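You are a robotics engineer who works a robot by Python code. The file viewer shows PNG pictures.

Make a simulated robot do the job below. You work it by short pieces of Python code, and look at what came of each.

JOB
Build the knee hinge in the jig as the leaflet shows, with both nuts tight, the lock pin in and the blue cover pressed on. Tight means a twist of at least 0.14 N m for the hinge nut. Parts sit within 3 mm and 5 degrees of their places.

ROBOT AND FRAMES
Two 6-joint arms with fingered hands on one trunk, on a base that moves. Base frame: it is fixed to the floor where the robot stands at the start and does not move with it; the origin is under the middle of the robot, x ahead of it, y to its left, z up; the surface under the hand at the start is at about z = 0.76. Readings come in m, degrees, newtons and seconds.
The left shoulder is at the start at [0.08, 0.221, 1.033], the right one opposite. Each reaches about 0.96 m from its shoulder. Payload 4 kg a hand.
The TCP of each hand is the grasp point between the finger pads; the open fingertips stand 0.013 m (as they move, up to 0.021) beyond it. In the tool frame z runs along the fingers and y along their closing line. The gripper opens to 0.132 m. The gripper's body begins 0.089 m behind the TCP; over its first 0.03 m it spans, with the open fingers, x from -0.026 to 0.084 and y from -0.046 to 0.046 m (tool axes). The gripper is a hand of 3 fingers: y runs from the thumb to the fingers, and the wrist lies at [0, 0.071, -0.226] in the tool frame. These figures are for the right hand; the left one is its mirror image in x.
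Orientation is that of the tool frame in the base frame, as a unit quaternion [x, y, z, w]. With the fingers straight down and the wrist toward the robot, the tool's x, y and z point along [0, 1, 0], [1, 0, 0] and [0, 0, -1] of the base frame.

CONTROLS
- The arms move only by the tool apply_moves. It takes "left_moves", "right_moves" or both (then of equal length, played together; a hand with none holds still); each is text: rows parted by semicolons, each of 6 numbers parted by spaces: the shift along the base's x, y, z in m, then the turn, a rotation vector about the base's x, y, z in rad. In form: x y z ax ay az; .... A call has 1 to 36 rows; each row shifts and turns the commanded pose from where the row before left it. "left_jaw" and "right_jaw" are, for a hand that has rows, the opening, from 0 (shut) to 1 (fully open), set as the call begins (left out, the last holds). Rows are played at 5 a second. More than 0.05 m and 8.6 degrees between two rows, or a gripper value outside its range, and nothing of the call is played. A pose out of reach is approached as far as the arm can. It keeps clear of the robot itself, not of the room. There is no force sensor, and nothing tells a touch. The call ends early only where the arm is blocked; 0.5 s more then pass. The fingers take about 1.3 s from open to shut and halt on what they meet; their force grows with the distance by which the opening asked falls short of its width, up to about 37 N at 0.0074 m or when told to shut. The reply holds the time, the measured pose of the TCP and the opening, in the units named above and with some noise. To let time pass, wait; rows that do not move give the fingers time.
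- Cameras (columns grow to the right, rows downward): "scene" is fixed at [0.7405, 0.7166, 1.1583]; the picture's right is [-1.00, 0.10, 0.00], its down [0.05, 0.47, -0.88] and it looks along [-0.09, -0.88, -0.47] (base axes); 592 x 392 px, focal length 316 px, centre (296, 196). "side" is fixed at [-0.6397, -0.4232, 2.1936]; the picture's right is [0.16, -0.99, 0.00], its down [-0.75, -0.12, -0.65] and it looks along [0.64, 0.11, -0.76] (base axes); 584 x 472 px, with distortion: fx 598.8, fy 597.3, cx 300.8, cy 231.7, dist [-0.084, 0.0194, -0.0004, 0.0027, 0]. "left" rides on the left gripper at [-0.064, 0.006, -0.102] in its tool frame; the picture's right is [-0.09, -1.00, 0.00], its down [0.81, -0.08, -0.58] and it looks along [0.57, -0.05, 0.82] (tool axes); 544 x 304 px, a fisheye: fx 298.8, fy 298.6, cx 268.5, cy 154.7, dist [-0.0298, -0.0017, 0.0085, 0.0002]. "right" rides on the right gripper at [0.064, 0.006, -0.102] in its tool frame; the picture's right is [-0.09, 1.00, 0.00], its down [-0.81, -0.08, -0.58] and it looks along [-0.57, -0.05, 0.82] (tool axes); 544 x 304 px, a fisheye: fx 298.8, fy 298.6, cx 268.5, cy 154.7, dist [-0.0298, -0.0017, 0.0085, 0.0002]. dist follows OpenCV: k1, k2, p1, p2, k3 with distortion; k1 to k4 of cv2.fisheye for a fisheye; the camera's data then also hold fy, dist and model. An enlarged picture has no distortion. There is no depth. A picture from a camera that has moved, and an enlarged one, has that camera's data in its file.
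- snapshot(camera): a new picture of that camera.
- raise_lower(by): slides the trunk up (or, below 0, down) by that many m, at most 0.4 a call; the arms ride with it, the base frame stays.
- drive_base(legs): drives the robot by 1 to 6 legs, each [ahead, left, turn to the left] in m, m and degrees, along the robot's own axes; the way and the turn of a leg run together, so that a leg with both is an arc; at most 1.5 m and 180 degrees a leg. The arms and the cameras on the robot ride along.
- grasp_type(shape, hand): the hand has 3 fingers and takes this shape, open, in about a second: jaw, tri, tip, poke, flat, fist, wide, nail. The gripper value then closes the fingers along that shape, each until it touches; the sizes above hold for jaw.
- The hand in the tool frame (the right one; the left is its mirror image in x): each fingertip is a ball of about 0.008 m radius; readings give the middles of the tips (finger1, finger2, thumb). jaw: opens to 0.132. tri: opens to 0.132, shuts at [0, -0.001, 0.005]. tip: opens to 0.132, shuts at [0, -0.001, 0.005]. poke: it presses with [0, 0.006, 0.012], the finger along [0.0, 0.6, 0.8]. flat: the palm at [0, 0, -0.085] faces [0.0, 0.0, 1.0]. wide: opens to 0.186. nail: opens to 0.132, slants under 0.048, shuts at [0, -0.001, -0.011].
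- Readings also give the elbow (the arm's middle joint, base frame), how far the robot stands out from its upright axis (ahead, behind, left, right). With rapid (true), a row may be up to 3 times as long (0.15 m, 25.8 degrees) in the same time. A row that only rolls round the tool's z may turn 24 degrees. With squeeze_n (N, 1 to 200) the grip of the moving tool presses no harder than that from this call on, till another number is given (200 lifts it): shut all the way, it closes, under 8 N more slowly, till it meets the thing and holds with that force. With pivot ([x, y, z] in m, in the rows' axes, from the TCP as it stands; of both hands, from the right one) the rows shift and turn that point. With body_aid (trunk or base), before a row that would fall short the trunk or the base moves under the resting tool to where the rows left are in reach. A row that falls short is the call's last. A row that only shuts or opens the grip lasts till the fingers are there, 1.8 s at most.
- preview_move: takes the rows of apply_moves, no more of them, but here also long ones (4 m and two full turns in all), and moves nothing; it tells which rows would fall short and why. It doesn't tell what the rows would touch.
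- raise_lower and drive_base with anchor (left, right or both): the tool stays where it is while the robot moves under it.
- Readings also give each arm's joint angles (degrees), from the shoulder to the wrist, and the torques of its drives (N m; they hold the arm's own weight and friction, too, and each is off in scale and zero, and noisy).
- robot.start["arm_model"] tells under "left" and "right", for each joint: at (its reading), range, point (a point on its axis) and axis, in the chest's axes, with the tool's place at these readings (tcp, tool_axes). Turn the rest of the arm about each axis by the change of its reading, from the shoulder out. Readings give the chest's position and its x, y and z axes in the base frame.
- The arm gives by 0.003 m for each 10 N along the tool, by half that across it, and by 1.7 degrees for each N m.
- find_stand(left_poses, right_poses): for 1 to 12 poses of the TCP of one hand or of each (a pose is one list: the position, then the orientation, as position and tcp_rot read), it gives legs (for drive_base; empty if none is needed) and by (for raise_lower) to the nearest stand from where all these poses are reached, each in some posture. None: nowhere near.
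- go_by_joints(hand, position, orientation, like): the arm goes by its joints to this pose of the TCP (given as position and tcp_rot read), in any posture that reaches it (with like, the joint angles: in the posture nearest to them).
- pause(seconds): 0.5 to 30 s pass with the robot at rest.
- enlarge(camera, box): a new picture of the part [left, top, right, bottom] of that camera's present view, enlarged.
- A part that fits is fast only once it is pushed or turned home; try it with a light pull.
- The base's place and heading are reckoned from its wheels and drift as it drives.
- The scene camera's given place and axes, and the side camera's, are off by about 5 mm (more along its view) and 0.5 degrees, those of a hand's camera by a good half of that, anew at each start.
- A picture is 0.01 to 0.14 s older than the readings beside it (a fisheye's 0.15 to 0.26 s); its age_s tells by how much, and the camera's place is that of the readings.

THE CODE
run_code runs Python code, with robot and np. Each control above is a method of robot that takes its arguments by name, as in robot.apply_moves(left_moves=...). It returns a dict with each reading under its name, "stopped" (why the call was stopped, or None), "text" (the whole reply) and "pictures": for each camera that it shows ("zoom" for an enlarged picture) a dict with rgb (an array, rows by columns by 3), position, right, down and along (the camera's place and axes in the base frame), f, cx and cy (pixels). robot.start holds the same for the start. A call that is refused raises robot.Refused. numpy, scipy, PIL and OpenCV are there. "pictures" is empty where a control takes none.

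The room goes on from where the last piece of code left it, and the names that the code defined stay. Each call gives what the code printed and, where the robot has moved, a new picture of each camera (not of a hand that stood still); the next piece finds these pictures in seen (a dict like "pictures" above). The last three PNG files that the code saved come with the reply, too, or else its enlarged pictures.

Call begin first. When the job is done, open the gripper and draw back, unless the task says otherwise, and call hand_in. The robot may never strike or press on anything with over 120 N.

Request:
begin()

```text
The code runs in /workdir/runs/start0.
time: 0.0
left_position: [0.7276, 0.2205, 0.4596]
left_tcp_rot: [0.685, 0.685, 0.175, 0.175]
left_width: 0.1321
left_shape: jaw
left_fingertips: [[-0.0123, 0.0736, 0.0052], [0.0115, 0.0736, 0.0052], [-0.0001, -0.0749, 0.0037]]
left_joint angles: [0.0, 38.4, 0.0, 46.2, 0.0, -95.9, 0.0]
left_joint torques: [3.46, 18.85, 0.71, 9.26, -0.29, 0.06, -0.26]
left_elbow: [0.3419, 0.2222, 0.7617]
right_position: [0.2349, -0.3396, 1.0965]
right_tcp_rot: [0.707, 0.707, -0.001, -0.001]
right_width: 0.1321
right_shape: jaw
right_fingertips: [[0.0125, 0.0743, 0.0047], [-0.0115, 0.0745, 0.0041], [-0.0003, -0.0749, 0.0037]]
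right_joint angles: [28.1, 79.5, 0.0, 127.7, 19.6, 114.9, -13.7]
right_joint torques: [-0.18, 17.37, 0.88, -2.95, 0.07, -0.59, -0.21]
right_elbow: [0.4111, -0.3987, 0.9999]
trunk travel left (down, up): [-0.286, 0.554]
robot x, y, heading: [-0.001, 0.0008, 0.0]
stands out: [0.807, 0.29, 0.292, 0.472]
chest position: [0.0039, -0.0016, 1.0325]
chest axes: [[1.0, 0.0, -0.0032], [0.0, 1.0, 0.0007], [0.0032, -0.0007, 1.0]]
at 0 s; pictures: scene, right, left, side
```

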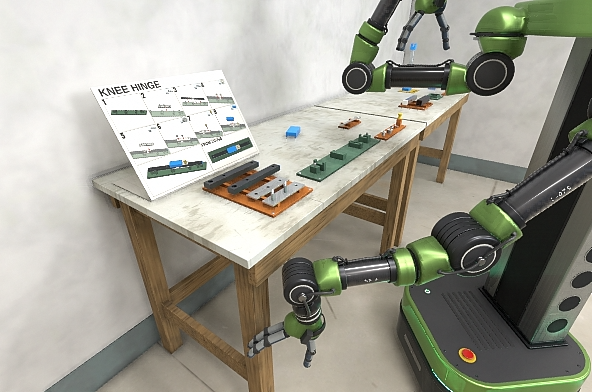

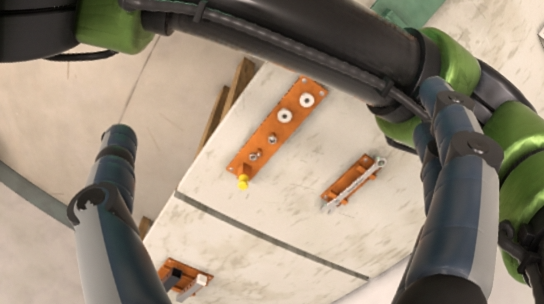

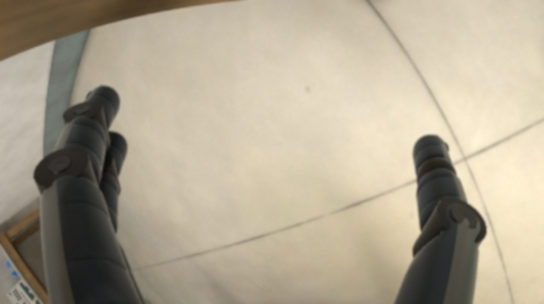

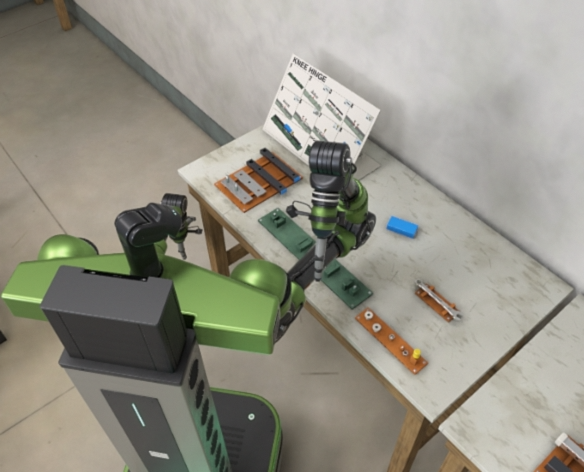

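```python
from PIL import Image
import os
print(robot.start.keys())
print(robot.start['arm_model'])
r=robot.enlarge(camera='scene',box=[85,60,265,205])
z=r['pictures']['zoom']; print(z['rgb'].shape, {k:v for k,v in z.items() if k!='rgb'})
Image.fromarray(z['rgb']).save('leaf.png')
print(r['text'])
```

```text
dict_keys(['stopped', 'text', 'time', 'left_position', 'left_tcp_rot', 'left_width', 'left_shape', 'left_fingertips', 'left_joint angles', 'left_joint torques', 'left_elbow', 'right_position', 'right_tcp_rot', 'right_width', 'right_shape', 'right_fingertips', 'right_joint angles', 'right_joint torques', 'right_elbow', 'trunk travel left (down, up)', 'robot x, y, heading', 'stands out', 'chest position', 'chest axes', 'pictures', 'arm_model'])
{'left': {'at': [0.0, 38.43, 0.0, 46.2, 0.0, -95.86, 0.04], 'range': [[-107.0, 107.0], [-66.0, 124.0], [0.0, 0.0], [2.0, 147.0], [-164.0, 164.0], [-115.0, 115.0], [-172.0, 172.0]], 'point': [[0.0764, 0.2216, 0.1038], [0.0767, 0.2215, 0.0002], [0.1469, 0.2215, -0.0877], [0.3404, 0.2214, -0.2691], [0.446, 0.2213, -0.3168], [0.6776, 0.2213, -0.3378], [0.6642, 0.2213, -0.4065]], 'axis': [[-0.0032, 0.0007, 1.0], [0.0001, -1.0, 0.0007], [0.0, 0.0, 0.0], [0.0001, -1.0, 0.0007], [-0.9959, 0.0, 0.0903], [0.0001, -1.0, 0.0007], [0.1915, 0.0007, 0.9815]], 'slides': [False, False, False, False, False, False, False], 'tcp': [0.725, 0.2212, -0.5694], 'tool_axes': [[-0.0007, 1.0, -0.0006], [0.875, 0.0009, 0.4842], [0.4842, -0.0002, -0.875]]}, 'right': {'at': [28.11, 79.54, 0.0, 127.73, 19.58, 114.88, -13.68], 'range': [[-107.0, 107.0], [-66.0, 124.0], [0.0, 0.0], [2.0, 147.0], [-164.0, 164.0], [-115.0, 115.0], [-172.0, 172.0]], 'point': [[0.0764, -0.2201, 0.1041], [0.0767, -0.2201, 0.0005], [0.1744, -0.2723, -0.0195], [0.4082, -0.3971, -0.0291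], [0.3933, -0.3893, 0.0856], [0.2987, -0.339, 0.292], [0.2538, -0.3391, 0.2382]], 'axis': [[0.0032, -0.0007, -1.0], [-0.4711, -0.8821, -0.0009], [0.0, 0.0, 0.0], [-0.4711, -0.8821, -0.0009], [-0.407, 0.2164, 0.8874], [-0.1816, -0.9713, 0.1536], [-0.6409, -0.0015, -0.7676]], 'slides': [False, False, False, False, False, False, False], 'tcp': [0.2285, -0.3395, 0.0662], 'tool_axes': [[0.0001, 1.0, -0.0021], [1.0, -0.0001, 0.0025], [0.0025, -0.0021, -1.0]]}}
(392, 592, 3) {'position': array([0.7405, 0.7166, 1.1583]), 'right': array([-0.9951,  0.0984,  0.    ]), 'down': array([ 0.0463,  0.4684, -0.8823]), 'along': array([-0.0868, -0.878 , -0.4707]), 'f': 855.5, 'cx': 623.1, 'cy': 367.7, 'age_s': 0.07}
2.70 times; it has an f, cx and cy of its own
at 0 s; pictures: leaf.png
```

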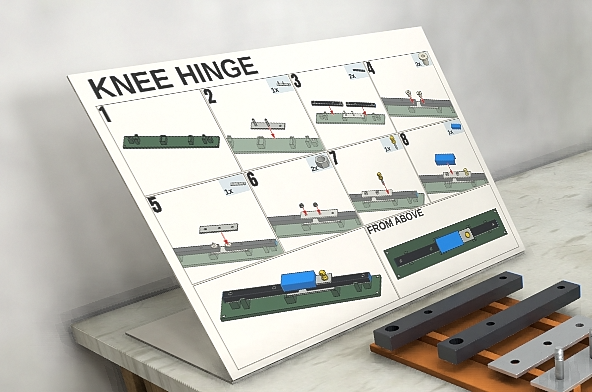

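```python
def zoom(cam,box,name=None):
    r=robot.enlarge(camera=cam,box=[int(b) for b in box]); z=r['pictures']['zoom']
    if name: Image.fromarray(z['rgb']).save(name)
    return z
a=zoom('scene',[96,82,184,140]);b=zoom('scene',[150,68,238,126]);c=zoom('scene',[116,112,204,170]);d=zoom('scene',[165,100,253,158]);e=zoom('scene',[135,142,223,200]);f=zoom('scene',[180,125,268,183])
for n,(p,q) in zip(['l1.png','l2.png','l3.png'],[(a,b),(c,d),(e,f)]):
    im=Image.fromarray(np.hstack([p['rgb'],q['rgb']])); im=im.resize((int(im.width*1.5),int(im.height*1.5)),Image.LANCZOS); im.save(n)
```

```text
at 0 s; pictures: l1.png, l2.png, l3.png
```

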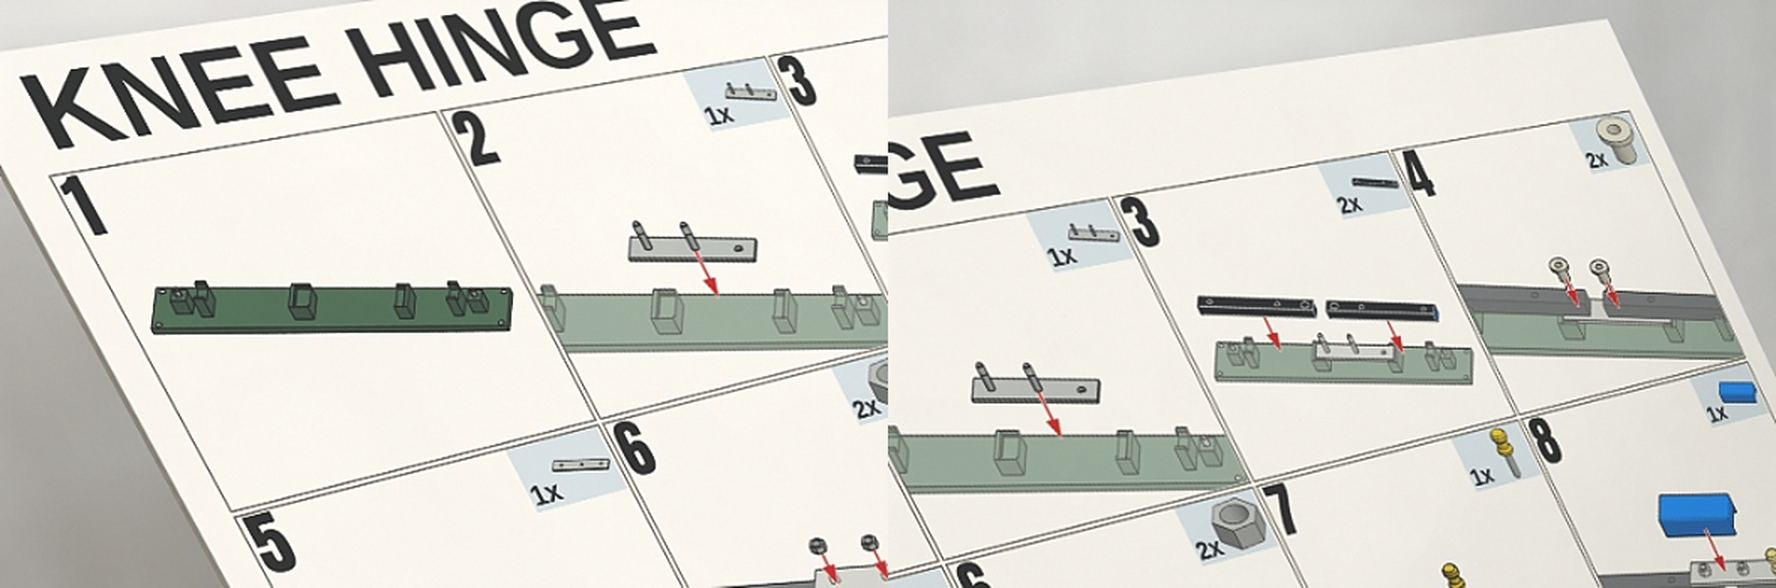

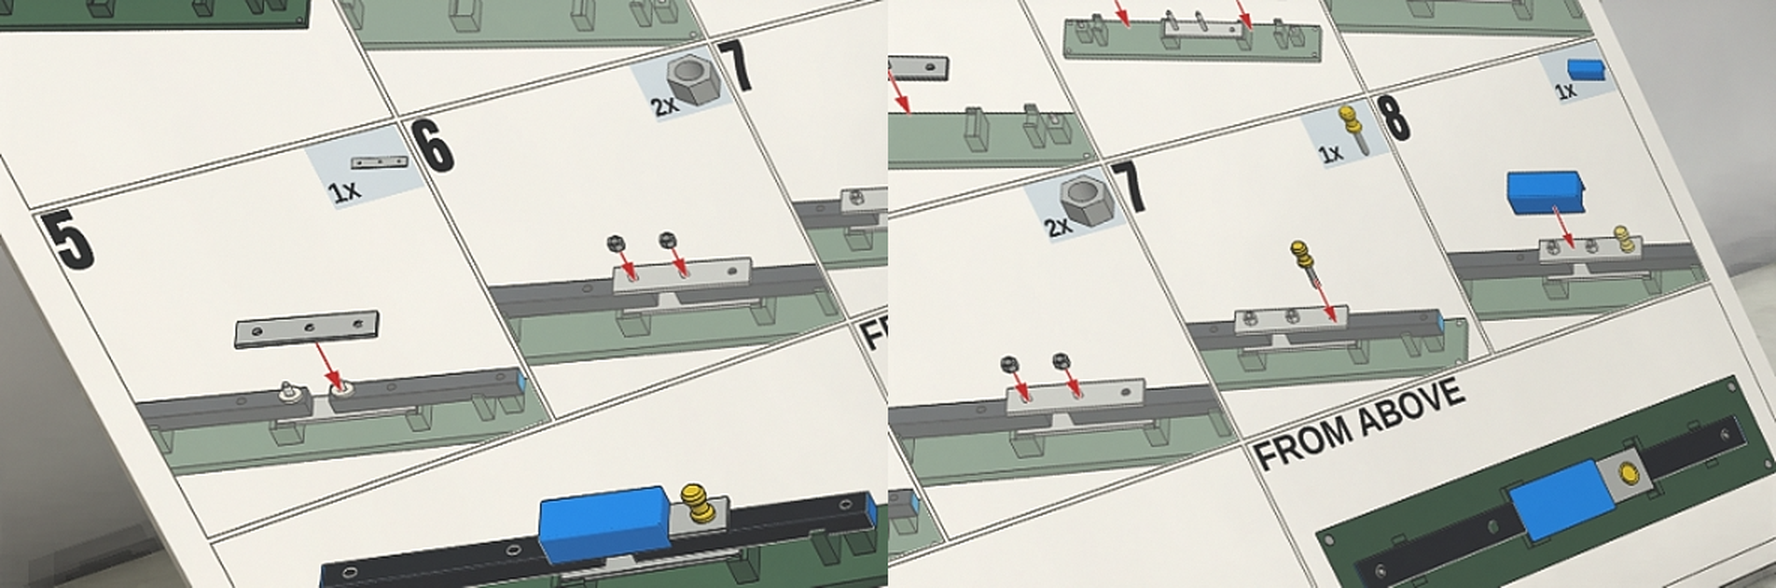

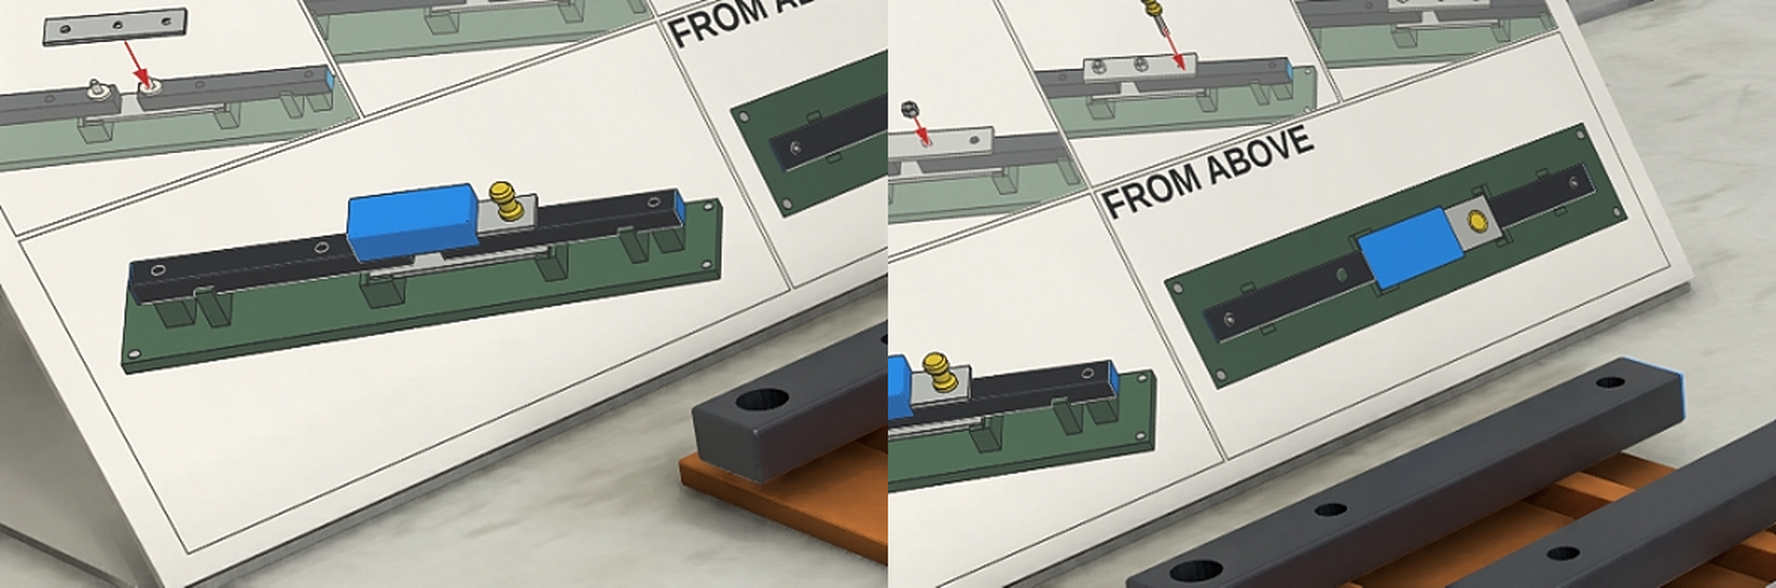

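```python
def big(z,n,s=1.5):
    im=Image.fromarray(z['rgb'] if isinstance(z,dict) else z); im=im.resize((int(im.width*s),int(im.height*s)),Image.LANCZOS); im.save(n)
a=zoom('scene',[195,150,320,225]);b=zoom('scene',[290,120,390,190]);c=zoom('scene',[330,100,420,150]);
d=zoom('side',[205,140,315,220]);e=zoom('side',[345,270,475,380]);f=zoom('side',[250,195,390,320])
big(np.hstack([a['rgb'],b['rgb']]),'l1.png');big(np.hstack([d['rgb'],f['rgb']]),'l2.png');big(e,'l3.png',2)
```

```text
at 0 s; pictures: l1.png, l2.png, l3.png
```

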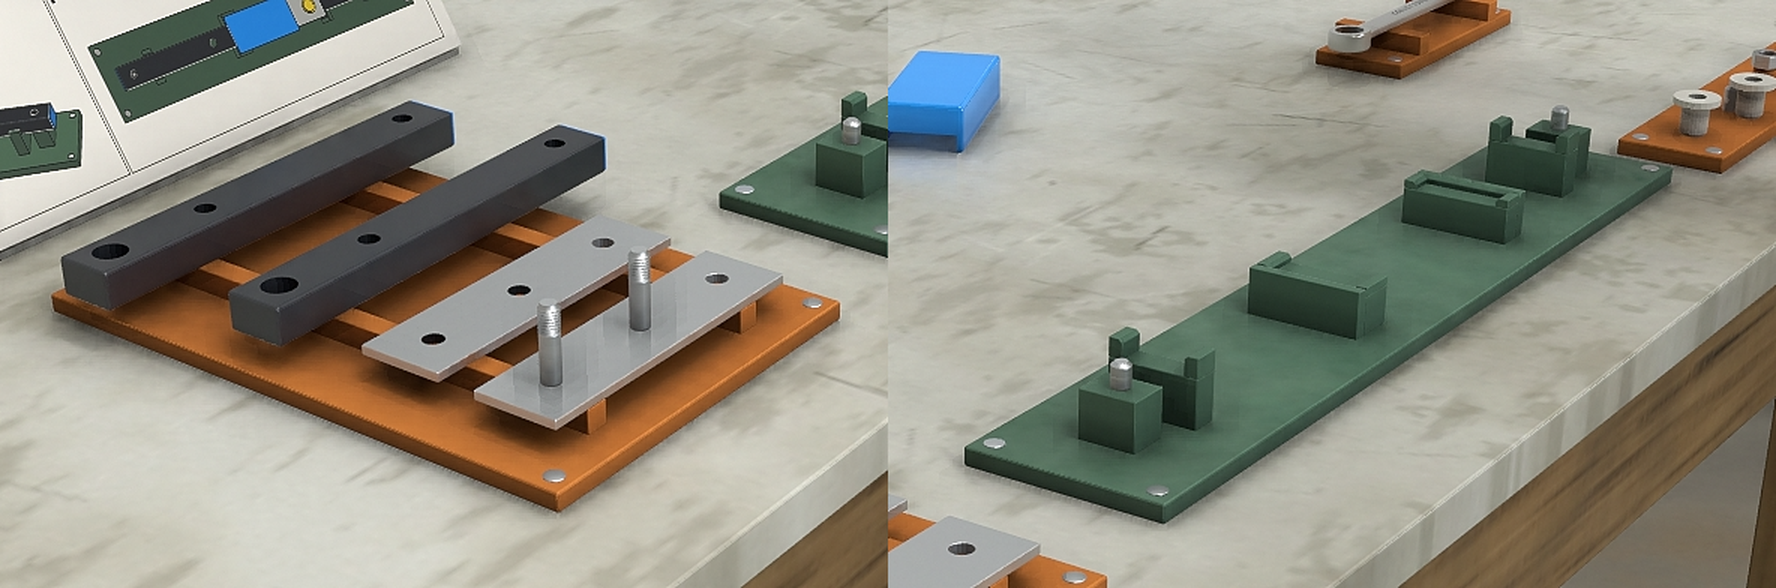

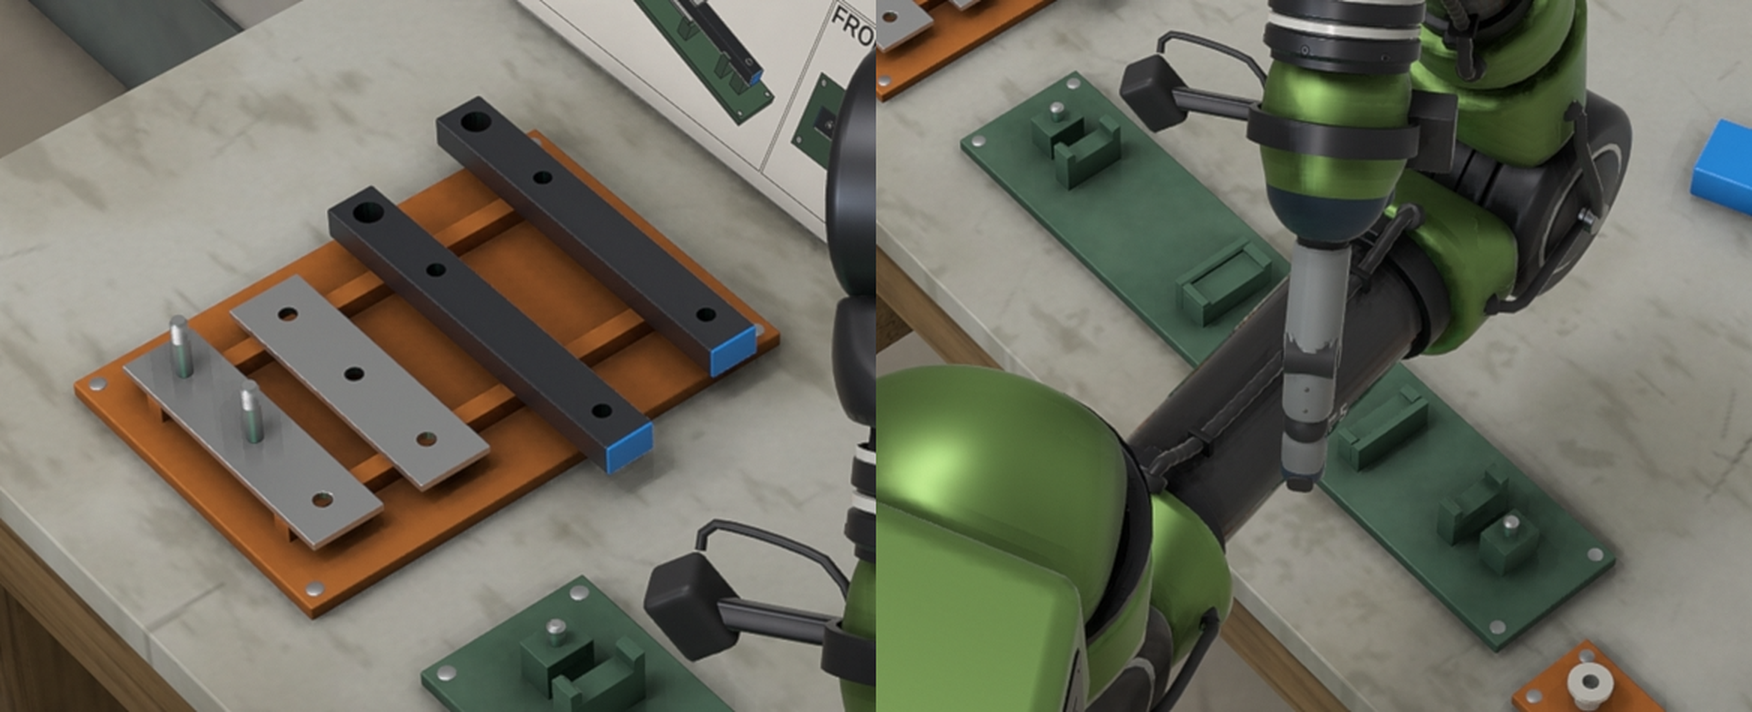

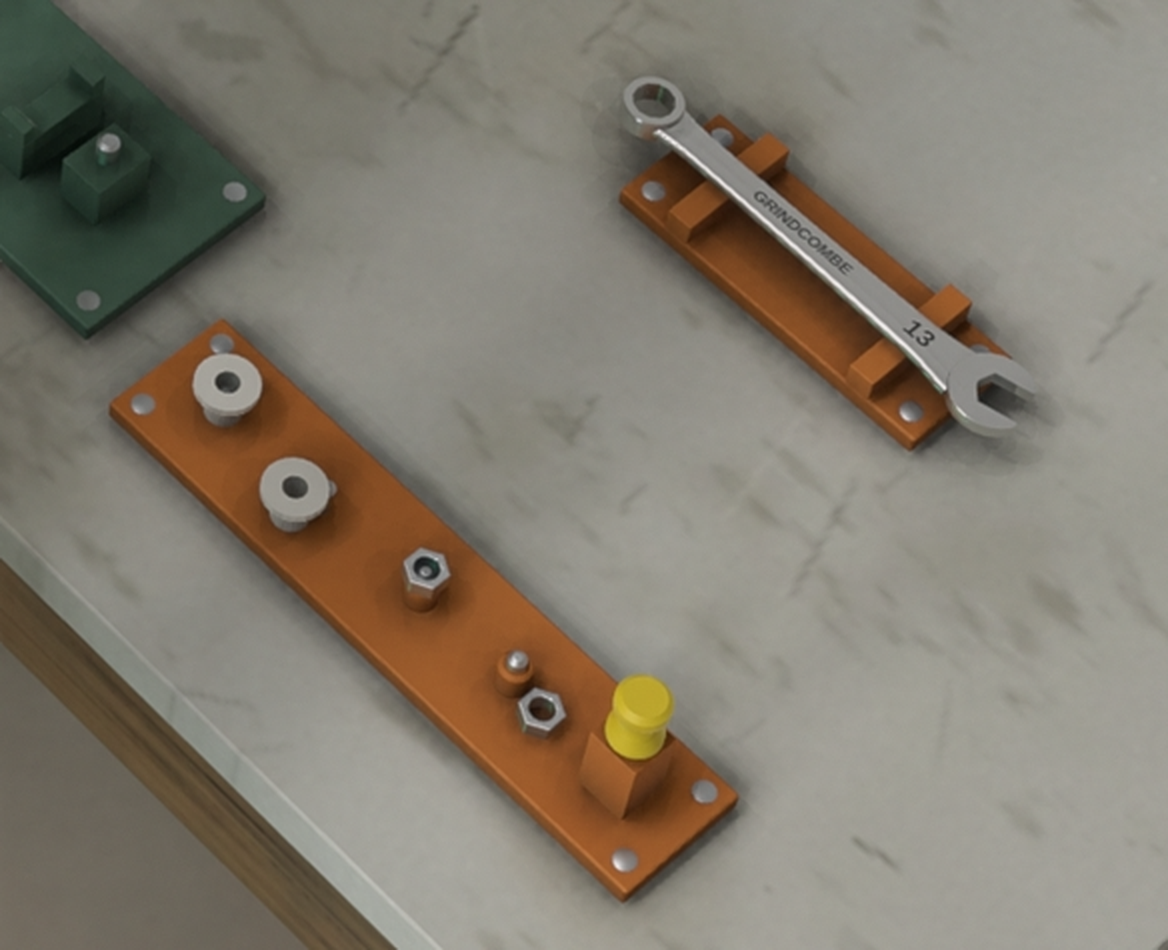

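```python
import cv2
from scipy.spatial.transform import Rotation as Rot
np.set_printoptions(precision=4,suppress=True,linewidth=160)
def camR(p): 
    M=np.array([p['right'],p['down'],p['along']],float).T
    U,_,V=np.linalg.svd(M); return U@V
def ray(p,u,v):
    f=p['f']; fy=p.get('fy',f)
    if p.get('dist') is not None:
        K=np.array([[f,0,p['cx']],[0,fy,p['cy']],[0,0,1.]]); pt=np.array([[[u,v]]],float)
        if len(p['dist'])==4: x,y=cv2.fisheye.undistortPoints(pt,K,np.array(p['dist'],float))[0,0]
        else: x,y=cv2.undistortPoints(pt,K,np.array(p['dist'],float))[0,0]
    else: x,y=(u-p['cx'])/f,(v-p['cy'])/fy
    d=camR(p)@np.array([x,y,1.]); return np.array(p['position'],float),d/np.linalg.norm(d)
def onz(p,u,v,z):
    o,d=ray(p,u,v); return o+d*(z-o[2])/d[2]
def proj(p,P):
    P=np.atleast_2d(np.array(P,float)); X=(P-np.array(p['position']))@camR(p)
    f=p['f']; fy=p.get('fy',f)
    if p.get('dist') is not None:
        K=np.array([[f,0,p['cx']],[0,fy,p['cy']],[0,0,1.]])
        if len(p['dist'])==4: return cv2.fisheye.projectPoints(X[None],np.zeros(3),np.zeros(3),K,np.array(p['dist'],float))[0][0]
        return cv2.projectPoints(X,np.zeros(3),np.zeros(3),K,np.array(p['dist'],float))[0][:,0]
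    return np.c_[f*X[:,0]/X[:,2]+p['cx'],fy*X[:,1]/X[:,2]+p['cy']]
def tri(rays):
    A=np.zeros((3,3));b=np.zeros(3)
    for o,d in rays:
        M=np.eye(3)-np.outer(d,d);A+=M;b+=M@o
    P=np.linalg.solve(A,b)
    return P,[np.linalg.norm((np.eye(3)-np.outer(d,d))@(P-o)) for o,d in rays]
S=robot.start['pictures']
for k in S: print(k,{a:b for a,b in S[k].items() if a!='rgb'})
print(a['rgb'].shape,d['rgb'].shape)
# jig corner screws
print('jig near-left screw',tri([ray(b,(1157-888)/1.5,490/1.5),ray(f,(979-876)/1.5,141/1.5)]))
print('jig far-left screw',tri([ray(b,(993-888)/1.5,443/1.5),ray(f,(1073-876)/1.5,83/1.5)]))
print('jig near-right screw',tri([ray(b,(1650-888)/1.5,168/1.5),ray(f,(1497-876)/1.5,627/1.5)]))
print('pin L',tri([ray(b,(1121-888)/1.5,362/1.5),ray(f,(1057-876)/1.5,106/1.5)]))
print('pin R',tri([ray(b,(1560-888)/1.5,108/1.5),ray(f,(1511-876)/1.5,521/1.5)]))
print('stud1',tri([ray(a,548/1.5,301/1.5),ray(d,178/1.5,319/1.5)]))
print('stud2',tri([ray(a,638/1.5,249/1.5),ray(d,249/1.5,384/1.5)]))
for n,(u,v) in dict(tfl=(178,171),tfr=(432,424),tbr=(578,290),cover=(403,226),wr=(438,301),pin=(417,355),b1=(369,314)).items(): print(n,onz(S['side'],u,v,0.76))
```

```text
scene {'position': array([0.7405, 0.7166, 1.1583]), 'right': array([-0.9951,  0.0984,  0.    ]), 'down': array([ 0.0463,  0.4684, -0.8823]), 'along': array([-0.0868, -0.878 , -0.4707]), 'f': 316.5, 'cx': 296.0, 'cy': 196.0, 'age_s': 0.07}
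right {'position': array([ 0.2408, -0.277 ,  1.1978]), 'right': array([ 0.9956, -0.0944, -0.0025]), 'down': array([-0.0758, -0.8146,  0.575 ]), 'along': array([-0.0564, -0.5724, -0.8181]), 'f': 298.8, 'cx': 268.5, 'cy': 154.7, 'fy': 298.6, 'dist': array([-0.0298, -0.0017,  0.0085,  0.0002]), 'model': 'fisheye', 'age_s': 0.204}
left {'position': array([0.6854, 0.155 , 0.5505]), 'right': array([-0.8747, -0.0907, -0.4761]), 'down': array([-0.34  ,  0.8149,  0.4695]), 'along': array([ 0.3454,  0.5725, -0.7436]), 'f': 298.8, 'cx': 268.5, 'cy': 154.7, 'fy': 298.6, 'dist': array([-0.0298, -0.0017,  0.0085,  0.0002]), 'model': 'fisheye', 'age_s': 0.196}
side {'position': array([-0.6397, -0.4232,  2.1936]), 'right': array([ 0.1613, -0.9869,  0.    ]), 'down': array([-0.7486, -0.1224, -0.6517]), 'along': array([ 0.6431,  0.1051, -0.7585]), 'f': 598.8, 'cx': 300.8, 'cy': 231.7, 'fy': 597.3, 'dist': array([-0.084 ,  0.0194, -0.0004,  0.0027,  0.    ]), 'model': 'radial', 'age_s': 0.09}
(392, 592, 3) (475, 584, 3)
jig near-left screw (array([ 0.5927, -0.0942,  0.7763]), [np.float64(0.0014128814449171573), np.float64(0.001412881444917218)])
jig far-left screw (array([ 0.6442, -0.1379,  0.7768]), [np.float64(0.001294749092293357), np.float64(0.001294749092293338)])
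jig near-right screw (array([ 0.314 , -0.4147,  0.7777]), [np.float64(0.0003261405175682336), np.float64(0.0003261405175683301)])
pin L (array([ 0.5994, -0.1382,  0.8057]), [np.float64(0.001174577045015794), np.float64(0.0011745770450156832)])
pin R (array([ 0.3588, -0.4152,  0.8066]), [np.float64(0.0005852585347726252), np.float64(0.0005852585347728027)])
stud1 (array([0.7298, 0.0463, 0.8209]), [np.float64(0.001510345738734275), np.float64(0.0015103457387345722)])
stud2 (array([0.6973, 0.0084, 0.8207]), [np.float64(0.0014174120526671587), np.float64(0.0014174120526674718)])
tfl [0.7822 0.2424 0.76  ]
tfr [ 0.0026 -0.6493  0.76  ]
tbr [ 0.4829 -1.0687  0.76  ]
cover [ 0.652 -0.542  0.76 ]
wr [ 0.379 -0.657  0.76 ]
pin [ 0.1929 -0.604   0.76  ]
b1 [ 0.3033 -0.4643  0.76  ]
at 0 s; pictures: none, as the robot has not moved
```

```python
import time
AM=robot.start['arm_model']
def fk(h,q,full=False):
    m=AM[h]; R=np.eye(3); t=np.zeros(3); pts=[];axs=[]
    for i in range(7):
        p=np.array(m['point'][i]); ax=np.array(m['axis'][i],float)
        pts.append(R@p+t); axs.append(R@ax)
        if np.linalg.norm(ax)<0.5: continue
        Ri=Rot.from_rotvec(ax/np.linalg.norm(ax)*np.radians(q[i]-m['at'][i])).as_matrix()
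        t=t+R@(p-Ri@p); R=R@Ri
    T=R@np.array(m['tcp'])+t; A=R@np.array(m['tool_axes']).T
    return (T,A,np.array(pts),np.array(axs)) if full else (T,A)
IDX=[0,1,3,4,5,6]
def ik(h,P,A,q0,it=40):
    q=np.array(q0,float)
    for k in range(it):
        T,B,pts,axs=fk(h,q,True)
        e=np.r_[P-T,Rot.from_matrix(A@B.T).as_rotvec()]
        if np.linalg.norm(e)<1e-4: break
        J=np.array([np.r_[np.cross(axs[i],T-pts[i]),axs[i]] for i in IDX]).T
        dq=np.linalg.solve(J.T@J+1e-4*np.eye(6),J.T@e)
        dq*=min(1,0.5/np.abs(dq).max())
        q[IDX]+=np.degrees(dq)
    rg=np.array(AM[h]['range']); mg=np.min(np.minimum(q-rg[:,0],rg[:,1]-q)[IDX])
    return q,np.linalg.norm(e),mg,pts
def Rdown(psi):
    # tool z down, tool y at heading psi (deg)
    c,s=np.cos(np.radians(psi)),np.sin(np.radians(psi))
    y=np.array([c,s,0]);z=np.array([0,0,-1.]);return np.array([np.cross(y,z),y,z]).T
print(Rot.from_matrix(Rdown(0)).as_quat())
for zc in (1.25,1.35,1.45):
  for P in ([0.48,0,0.82],[0.48,-0.2,0.82],[0.4,0,0.82]):
    Pc=np.array(P)-[0,0,zc]
    q0=ik('right',Pc,Rdown(180),[0,20,0,90,0,-40,0])[0]
    print(zc,P,'q',q0.round())
    for sg in (1,-1):
        q=q0.copy();out=[]
        for d in range(0,200,20):
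            q,e,mg,pts=ik('right',Pc,Rdown(180+sg*d),q)
            out.append(f"{180+sg*d}:{mg:.0f}/{pts[3][2]+zc:.2f}" if e<1e-3 else 'X')
        print('   ',' '.join(out))
```

```text
[0.7071 0.7071 0.     0.    ]
1.25 [0.48, 0, 0.82] q [ -34.    9.    0.  115.  -21.  -89. -153.]
    180:19/0.89 200:1/0.88 220:-19/0.88 240:-38/0.89 260:-54/0.89 280:-70/0.90 300:-84/0.91 320:-99/0.91 340:-117/0.92 360:-140/0.93
    180:19/0.89 160:18/0.89 140:8/0.90 120:-3/0.90 100:-14/0.91 80:-24/0.92 60:-33/0.93 40:-39/0.93 20:-40/0.93 0:-34/0.93
1.25 [0.48, -0.2, 0.82] q [  -3.   -1.    0.  127.   -2.  -86. -177.]
    180:-5/0.88 200:-25/0.88 220:-43/0.88 240:-58/0.88 260:-73/0.88 280:-86/0.89 300:-101/0.90 320:-119/0.90 340:-144/0.91 360:-182/0.91
    180:-5/0.88 160:14/0.88 140:18/0.88 120:9/0.88 100:-2/0.89 80:-13/0.89 60:-24/0.90 40:-34/0.90 20:-42/0.91 0:-45/0.91
1.25 [0.4, 0, 0.82] q [ -41.   -0.    0.  126.  -25.  -93. -148.]
    180:21/0.88 200:6/0.87 220:-14/0.87 240:-33/0.87 260:-50/0.88 280:-64/0.88 300:-78/0.88 320:-92/0.89 340:-107/0.90 360:-127/0.90
    180:21/0.88 160:13/0.88 140:2/0.88 120:-9/0.89 100:-20/0.89 80:-31/0.90 60:-40/0.90 40:-45/0.90 20:-44/0.90 0:-36/0.90
1.35 [0.48, 0, 0.82] q [ -34.    3.    0.  104.  -22.  -74. -147.]
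    180:25/0.98 200:3/0.98 220:-22/0.98 240:-44/0.98 260:-63/0.98 280:-80/0.99 300:-96/1.00 320:-112/1.00 340:-130/1.01 360:-152/1.02
    180:25/0.98 160:32/0.98 140:20/0.99 120:9/0.99 100:-2/1.00 80:-12/1.01 60:-20/1.02 40:-24/1.02 20:-25/1.02 0:-21/1.02
1.35 [0.48, -0.2, 0.82] q [  -4.   -6.    0.  115.   -2.  -68. -176.]
    180:-4/0.97 200:-29/0.97 220:-50/0.97 240:-69/0.98 260:-84/0.98 280:-100/0.98 300:-116/0.99 320:-134/0.99 340:-157/1.00 360:-184/1.00
    180:-4/0.97 160:19/0.97 140:33/0.97 120:22/0.98 100:10/0.98 80:-2/0.98 60:-13/0.99 40:-22/0.99 20:-28/1.00 0:-29/1.00
1.35 [0.4, 0, 0.82] q [ -41.   -6.    0.  114.  -26.  -78. -140.]
    180:32/0.97 200:10/0.97 220:-15/0.97 240:-39/0.97 260:-59/0.97 280:-76/0.97 300:-91/0.98 320:-106/0.98 340:-123/0.99 360:-143/0.99
    180:32/0.97 160:27/0.97 140:15/0.98 120:2/0.98 100:-9/0.98 80:-19/0.99 60:-26/0.99 40:-30/0.99 20:-29/0.99 0:-23/0.99
1.45 [0.48, 0, 0.82] q [ -34.    3.    0.   88.  -25.  -59. -139.]
    180:33/1.08 200:5/1.08 220:-25/1.08 240:-52/1.08 260:-73/1.08 280:-91/1.09 300:-107/1.10 320:-123/1.10 340:-141/1.12 360:-159/1.12
    180:33/1.08 160:46/1.08 140:33/1.09 120:22/1.09 100:11/1.10 80:2/1.11 60:-4/1.12 40:-7/1.13 20:-7/1.13 0:-4/1.12
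1.45 [0.48, -0.2, 0.82] q [  -4.   -7.    0.   99.   -3.  -52. -176.]
    180:-4/1.07 200:-34/1.07 220:-59/1.07 240:-79/1.07 260:-95/1.08 280:-111/1.08 300:-127/1.09 320:-144/1.09 340:-164/1.10 360:-185/1.10
    180:-4/1.07 160:26/1.07 140:48/1.07 120:35/1.08 100:22/1.08 80:11/1.08 60:1/1.09 40:-7/1.09 20:-11/1.10 0:-12/1.10
1.45 [0.4, 0, 0.82] q [ -41.   -7.    0.   99.  -28.  -63. -132.]
    180:40/1.07 200:14/1.07 220:-17/1.07 240:-45/1.07 260:-68/1.07 280:-86/1.07 300:-102/1.08 320:-117/1.08 340:-134/1.09 360:-152/1.09
    180:40/1.07 160:40/1.07 140:27/1.08 120:15/1.08 100:4/1.08 80:-4/1.09 60:-10/1.09 40:-13/1.09 20:-12/1.09 0:-8/1.09
at 0 s; pictures: none, as the robot has not moved
```

```python
ST={'r':robot.start}
def upd(r):
    ST['r']=r
    if r.get('stopped'): print('STOPPED:',r['stopped'])
    return r
def pose(h,r=None):
    r=r or ST['r']; return np.array(r[h+'_position'],float),Rot.from_quat(r[h+'_tcp_rot']).as_matrix()
def rows_txt(rows): return '; '.join(' '.join(f'{x:.6f}' for x in row) for row in rows)
def rel(h,d=(0,0,0),w=(0,0,0),step=0.03,astep=6,n=None,hold=0,**kw):
    d=np.array(d,float);w=np.array(w,float)
    n=n or max(1,int(np.ceil(max(np.linalg.norm(d)/step,np.degrees(np.linalg.norm(w))/astep))))
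    rows=[np.r_[d,w]/n]*n+[np.zeros(6)]*hold
    r=None
    if 'jaw' in kw: kw[h+'_jaw']=kw.pop('jaw')
    for i in range(0,len(rows),36):
        r=upd(robot.apply_moves(**{h+'_moves':rows_txt(rows[i:i+36])},**kw))
        if r.get('stopped'): break
    return r
r=rel('left',(-0.12,0.16,0.0))
print(r['text'])
r=upd(robot.raise_lower(by=0.3)); print(r['text'])
L=[]
for i in range(6):
    r=upd(robot.pause(seconds=0.5)); L.append(np.r_[r['right_position'],r['right_tcp_rot'],r['right_joint angles']])
print(np.array(L)); print(r['right_position'],r['right_tcp_rot'],r['right_joint angles'],r['right_fingertips'])
```

```text
time: 1.9
left_position: [0.6092, 0.3811, 0.4605]
left_tcp_rot: [0.685, 0.685, 0.175, 0.175]
left_width: 0.1321
left_shape: jaw
left_fingertips: [[-0.0123, 0.0736, 0.0052], [0.0115, 0.0736, 0.0052], [-0.0001, -0.0749, 0.0037]]
left_joint angles: [18.5, 19.8, 0.0, 76.6, -3.7, -107.1, -19.2]
left_joint torques: [3.08, 13.94, 0.87, 9.05, -0.38, -0.05, -0.25]
left_elbow: [0.2342, 0.2722, 0.6929]
right_position: [0.2352, -0.3392, 1.0966]
right_tcp_rot: [0.707, 0.707, -0.001, -0.002]
right_width: 0.1321
right_shape: jaw
right_fingertips: [[0.0125, 0.0743, 0.0047], [-0.0115, 0.0745, 0.0041], [-0.0003, -0.0749, 0.0037]]
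right_joint angles: [28.0, 79.4, 0.0, 127.6, 19.5, 115.0, -13.6]
right_joint torques: [-0.38, 17.12, 0.84, -3.15, 0.01, -0.52, -0.16]
right_elbow: [0.4113, -0.3958, 1.0028]
left joints allow a turn about the tool's z of: [150.0, -190.0]
trunk travel left (down, up): [-0.286, 0.554]
robot x, y, heading: [-0.001, 0.0008, 0.0]
stands out: [0.688, 0.29, 0.431, 0.471]
chest position: [0.0034, -0.0011, 1.0325]
chest axes: [[1.0, -0.0001, -0.0027], [0.0001, 1.0, 0.0002], [0.0027, -0.0002, 1.0]]
time: 6.3
left_position: [0.6082, 0.3805, 0.7588]
left_tcp_rot: [0.686, 0.685, 0.174, 0.174]
left_width: 0.1321
left_shape: jaw
left_fingertips: [[-0.0123, 0.0736, 0.0052], [0.0115, 0.0736, 0.0052], [-0.0001, -0.0749, 0.0037]]
left_joint angles: [18.4, 19.8, 0.0, 76.8, -3.8, -107.3, -19.1]
left_joint torques: [3.75, 13.93, 0.78, 9.77, -0.3, -0.07, -0.29]
left_elbow: [0.2326, 0.2714, 0.99]
right_position: [0.2363, -0.3418, 1.3968]
right_tcp_rot: [0.707, 0.707, -0.001, -0.002]
right_width: 0.1321
right_shape: jaw
right_fingertips: [[0.0125, 0.0743, 0.0047], [-0.0115, 0.0745, 0.0041], [-0.0003, -0.0749, 0.0037]]
right_joint angles: [28.1, 79.6, 0.0, 127.6, 19.6, 114.9, -13.7]
right_joint torques: [-0.42, 17.92, 0.68, -3.36, -0.03, -0.54, -0.17]
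right_elbow: [0.4077, -0.3984, 1.3006]
trunk travel left (down, up): [-0.586, 0.254]
robot x, y, heading: [-0.001, 0.0008, 0.0]
stands out: [0.688, 0.29, 0.43, 0.472]
chest position: [0.0038, -0.0009, 1.3328]
chest axes: [[1.0, 0.0, -0.0028], [0.0, 1.0, 0.0003], [0.0028, -0.0003, 1.0]]
[[  0.2362  -0.3417   1.3971   0.707    0.707   -0.001   -0.002   28.1     79.7      0.     127.5     19.6    114.8    -13.7   ]
 [  0.2361  -0.3417   1.3972   0.707    0.707   -0.001   -0.002   28.1     79.7      0.     127.5     19.6    114.8    -13.7   ]
 [  0.2362  -0.3417   1.3972   0.707    0.707   -0.001   -0.002   28.1     79.7      0.     127.5     19.6    114.8    -13.7   ]
 [  0.2362  -0.3417   1.3973   0.707    0.707   -0.001   -0.002   28.1     79.7      0.     127.5     19.6    114.8    -13.7   ]
 [  0.2362  -0.3417   1.3973   0.707    0.707   -0.001   -0.002   28.1     79.7      0.     127.5     19.6    114.8    -13.7   ]
 [  0.2362  -0.3417   1.3973   0.707    0.707   -0.001   -0.002   28.1     79.7      0.     127.5     19.6    114.8    -13.7   ]]
[0.2362, -0.3417, 1.3973] [0.707, 0.707, -0.001, -0.002] [28.1, 79.7, 0.0, 127.5, 19.6, 114.8, -13.7] [[0.0125, 0.0743, 0.0047], [-0.0115, 0.0745, 0.0041], [-0.0003, -0.0749, 0.0037]]
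at 9 s; pictures: scene, right, left, side
```

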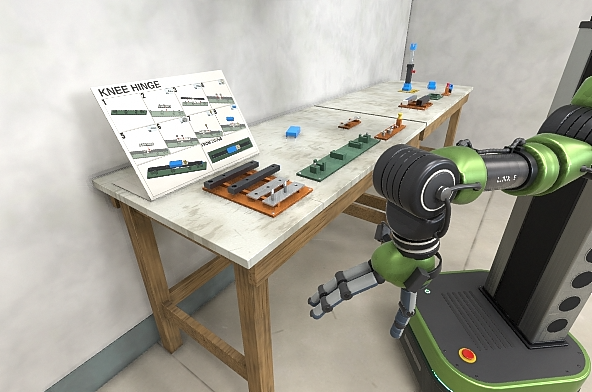

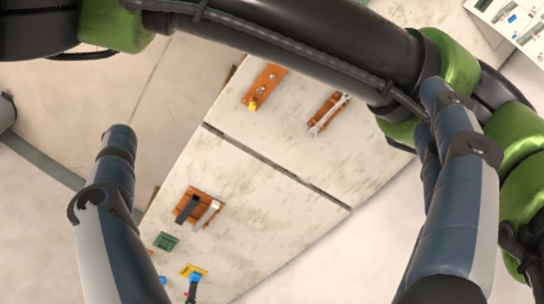

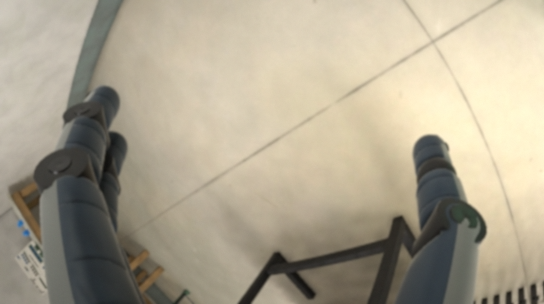

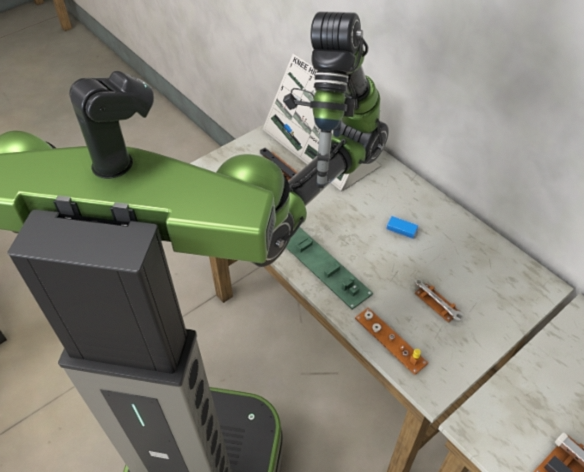

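```python
TH0=-41.0
def Rz(a): return Rot.from_euler('z',a,degrees=True).as_matrix()
def T2B(u,v,z): return Rz(TH0)@np.array([u,v,z])
def aik(h,Pc,A):
    # closed-form seed, then refine; returns best solution by margin
    m=AM[h]; T0,A0,pts,axs=fk(h,m['at'],True)
    wt=A0.T@(pts[5]-T0); W=Pc+A@wt; s=pts[1]
    d=W-s; hd=np.degrees(np.arctan2(d[1],d[0])); q1=hd if h=='left' else -hd
    best=None
    for q5,q6,q7 in [(0,-70,0),(0,-70,120),(0,-70,-120)]:
        q,e,mg,pts=ik(h,Pc,A,[q1,10,0,90,q5,q6,q7],25)
        if e>1e-3: continue
        for i in (4,6): q[i]=(q[i]+180)%360-180
        rg=np.array(m['range']); mg=np.min(np.minimum(q-rg[:,0],rg[:,1]-q)[IDX])
        if best is None or mg>best[1]: best=(q,mg,pts)
        if mg>10: break
    return best
def evalst(st,h,tg):
    u0,v0,hd,zc=st; out=[]
    for (u,v,z,psi) in tg:
        Pc=Rz(-hd)@np.array([u-u0,v-v0,z-zc]); b=aik(h,Pc,Rdown(psi-hd))
        out.append(None if b is None else (round(b[1]),round(b[2][3][2]+zc,2),round(b[0][6])))
    return out
tgA=[(0.52,0.465,0.79,180),(0.575,0.465,0.79,180),(0.64,0.45,0.8,180),(0.70,0.45,0.8,180),(0.543,0.08,0.79,180),(0.543,0.0,0.8,180),(0.543,0.2,0.8,0),(0.64,0.45,0.8,0),(0.543,0.2,0.8,180)]
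for st in [(0.08,0.45,-30,1.33),(0.1,0.42,-30,1.33),(0.1,0.42,-30,1.5),(0.1,0.37,0,1.33),(0.15,0.1,0,1.5),(0.15,0.1,0,1.33),(0.2,0.1,0,1.52)]:
    print(st,evalst(st,'left',tgA))
p=seen['left']; print(onz(p,275,258,0.0),onz(p,400,220,0.0),onz(p,415,240,0))
```

```text
(0.08, 0.45, -30, 1.33) [(21, np.float64(0.97), -143), (22, np.float64(0.96), -150), (18, np.float64(0.95), -154), (15, np.float64(0.96), -157), (35, np.float64(1.03), -110), (31, np.float64(1.11), -100), (-8, np.float64(1.01), 62), (-26, np.float64(0.98), 29), (30, np.float64(0.97), -121)]
(0.1, 0.42, -30, 1.33) [(17, np.float64(0.98), -146), (18, np.float64(0.96), -154), (15, np.float64(0.95), -157), (11, np.float64(0.96), -161), (32, np.float64(1.0), -112), (37, np.float64(1.06), -105), (-11, np.float64(0.99), 63), (-28, np.float64(0.97), 26), (29, np.float64(0.96), -122)]
(0.1, 0.42, -30, 1.5) [(40, np.float64(1.14), -132), (30, np.float64(1.13), -142), (25, np.float64(1.12), -147), (21, np.float64(1.13), -151), (19, np.float64(1.23), -83), None, (17, np.float64(1.18), 45), (1, np.float64(1.15), 17), (52, np.float64(1.14), -104)]
(0.1, 0.37, 0, 1.33) [(18, np.float64(0.96), -154), (14, np.float64(0.95), -158), (12, np.float64(0.96), -160), (10, np.float64(0.98), -162), (43, np.float64(1.05), -115), None, (-7, np.float64(1.04), 52), (-21, np.float64(1.02), 21), (37, np.float64(0.98), -127)]
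(0.15, 0.1, 0, 1.5) [(40, np.float64(1.13), 132), (32, np.float64(1.12), 140), (23, np.float64(1.13), 149), (19, np.float64(1.14), 153), (52, np.float64(1.12), -120), (54, np.float64(1.13), -113), (-2, np.float64(1.13), 19), (6, np.float64(1.18), -15), (30, np.float64(1.13), -142)]
(0.15, 0.1, 0, 1.33) [(24, np.float64(0.96), 146), (20, np.float64(0.95), 152), (13, np.float64(0.95), 159), (10, np.float64(0.96), 162), (35, np.float64(0.95), -136), (33, np.float64(0.96), -130), (-30, np.float64(0.96), 30), (-26, np.float64(0.99), -23), (19, np.float64(0.96), -153)]
(0.2, 0.1, 0, 1.52) [(46, np.float64(1.15), 121), (41, np.float64(1.15), 131), (29, np.float64(1.14), 143), (24, np.float64(1.15), 148), (56, np.float64(1.14), -111), (48, np.float64(1.15), -105), (1, np.float64(1.14), 21), (5, np.float64(1.17), -17), (40, np.float64(1.15), -132)]
[0.8585 1.576  0.    ] [0.4075 1.0314 0.    ] [0.3136 1.0968 0.    ]
at 9 s; pictures: none, as the robot has not moved
```

```python
def chest(r=None):
    r=r or ST['r']; return np.array(r['chest position'],float),np.array(r['chest axes'],float).T
def sol(h,P,A):
    c,C=chest(); return aik(h,C.T@(np.array(P)-c),C.T@A)
def goj(h,P,A,like=None):
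    if like is None:
        b=sol(h,P,A); like=b[0]; print('like',like.round(),'margin',round(b[1]))
    return upd(robot.go_by_joints(hand=h,position=[float(x) for x in P],orientation=[float(x) for x in Rot.from_matrix(A).as_quat()],like=[float(x) for x in like]))
r=goj('left',[0.48,0.36,1.0],Rdown(250)); print(r['text'])
```

```text
like [  11.   16.    0.  125.  -37. -113. -144.] margin 2
time: 12.9
left_position: [0.4787, 0.3607, 1.0004]
left_tcp_rot: [0.985, -0.174, 0.001, 0.001]
left_width: 0.1321
left_shape: jaw
left_fingertips: [[-0.0123, 0.0736, 0.0052], [0.0115, 0.0736, 0.0052], [-0.0001, -0.0749, 0.0037]]
left_joint angles: [11.2, 15.9, 0.0, 126.0, -36.6, -113.4, -144.7]
left_joint torques: [3.93, 10.73, 0.73, 7.85, -0.48, 0.43, -0.34]
left_elbow: [0.2165, 0.2478, 0.9794]
right_position: [0.2361, -0.3419, 1.3973]
right_tcp_rot: [0.707, 0.707, -0.001, -0.002]
right_width: 0.1321
right_shape: jaw
right_fingertips: [[0.0125, 0.0743, 0.0047], [-0.0115, 0.0745, 0.0041], [-0.0003, -0.0749, 0.0037]]
right_joint angles: [28.1, 79.7, 0.0, 127.5, 19.6, 114.9, -13.7]
right_joint torques: [-0.2, 17.52, 0.84, -3.15, 0.03, -0.58, -0.19]
right_elbow: [0.4109, -0.3988, 1.302]
trunk travel left (down, up): [-0.586, 0.254]
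robot x, y, heading: [-0.001, 0.0008, 0.0]
stands out: [0.528, 0.29, 0.445, 0.472]
chest position: [0.0034, -0.0011, 1.3328]
chest axes: [[1.0, 0.0, -0.0025], [0.0, 1.0, 0.0004], [0.0025, -0.0004, 1.0]]
at 13 s; pictures: scene, left, side
```

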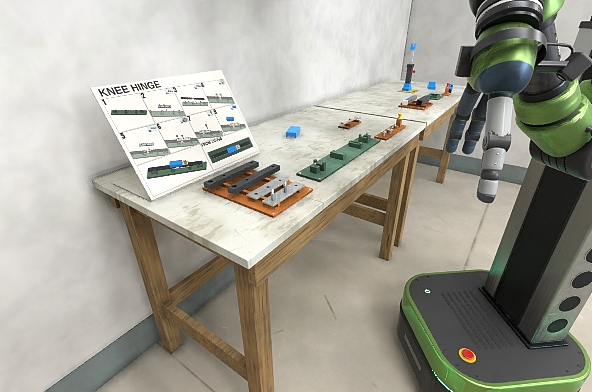

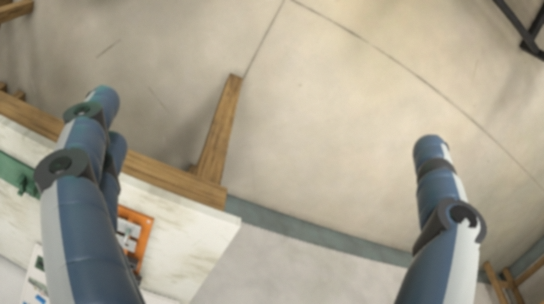

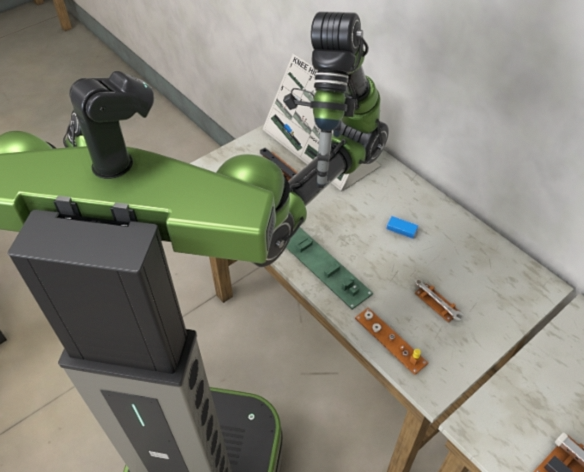

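```python
p=seen['left']; print('leg foot (table frame)',Rz(-TH0)@onz(p,235,77,0.0))
upd(robot.raise_lower(by=0.08))
def drive_to(u,v,hd):
    x,y,h=ST['r']['robot x, y, heading']; P=T2B(u,v,0); H=TH0+hd
    d=Rz(-H)@(P-[x,y,0]); legs=[]
    if abs(H-h)>0.5: legs.append([0,0,float(H-h)])
    legs.append([float(d[0]),float(d[1]),0.0]); print(legs)
    return upd(robot.drive_base(legs=legs))
r=drive_to(0.08,0.42,-30); print(r['text'])
```

```text
leg foot (table frame) [0.4901 0.6194 0.    ]
[[0, 0, -71.0], [-0.13963598468230834, 0.4044157336414978, 0.0]]
time: 21.2
left_position: [0.8262, -0.0836, 1.0797]
left_tcp_rot: [-0.699, 0.716, 0.001, -0.001]
left_width: 0.1321
left_shape: jaw
left_fingertips: [[-0.0123, 0.0736, 0.0052], [0.0115, 0.0736, 0.0052], [-0.0001, -0.0749, 0.0037]]
left_joint angles: [11.2, 16.0, 0.0, 126.1, -36.7, -113.6, -144.8]
left_joint torques: [3.59, 11.19, 0.74, 7.76, -0.63, 0.43, -0.33]
left_elbow: [0.633, 0.1321, 1.059]
right_position: [0.0846, -0.0742, 1.4767]
right_tcp_rot: [0.987, 0.162, -0.001, -0.003]
right_width: 0.1321
right_shape: jaw
right_fingertips: [[0.0125, 0.0743, 0.0047], [-0.0115, 0.0745, 0.0041], [-0.0003, -0.0749, 0.0037]]
right_joint angles: [28.1, 79.9, 0.0, 127.3, 19.6, 114.8, -13.7]
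right_joint torques: [0.54, 18.31, 0.89, -2.86, 0.08, -0.68, -0.27]
right_elbow: [0.0869, -0.2575, 1.3799]
trunk travel left (down, up): [-0.663, 0.177]
robot x, y, heading: [0.3325, 0.2609, -71.5]
stands out: [0.528, 0.29, 0.444, 0.473]
chest position: [0.3327, 0.2549, 1.4102]
chest axes: [[0.3182, -0.948, -0.0029], [0.948, 0.3182, 0.0008], [0.0002, -0.003, 1.0]]
at 21 s; pictures: scene, right, left, side
```

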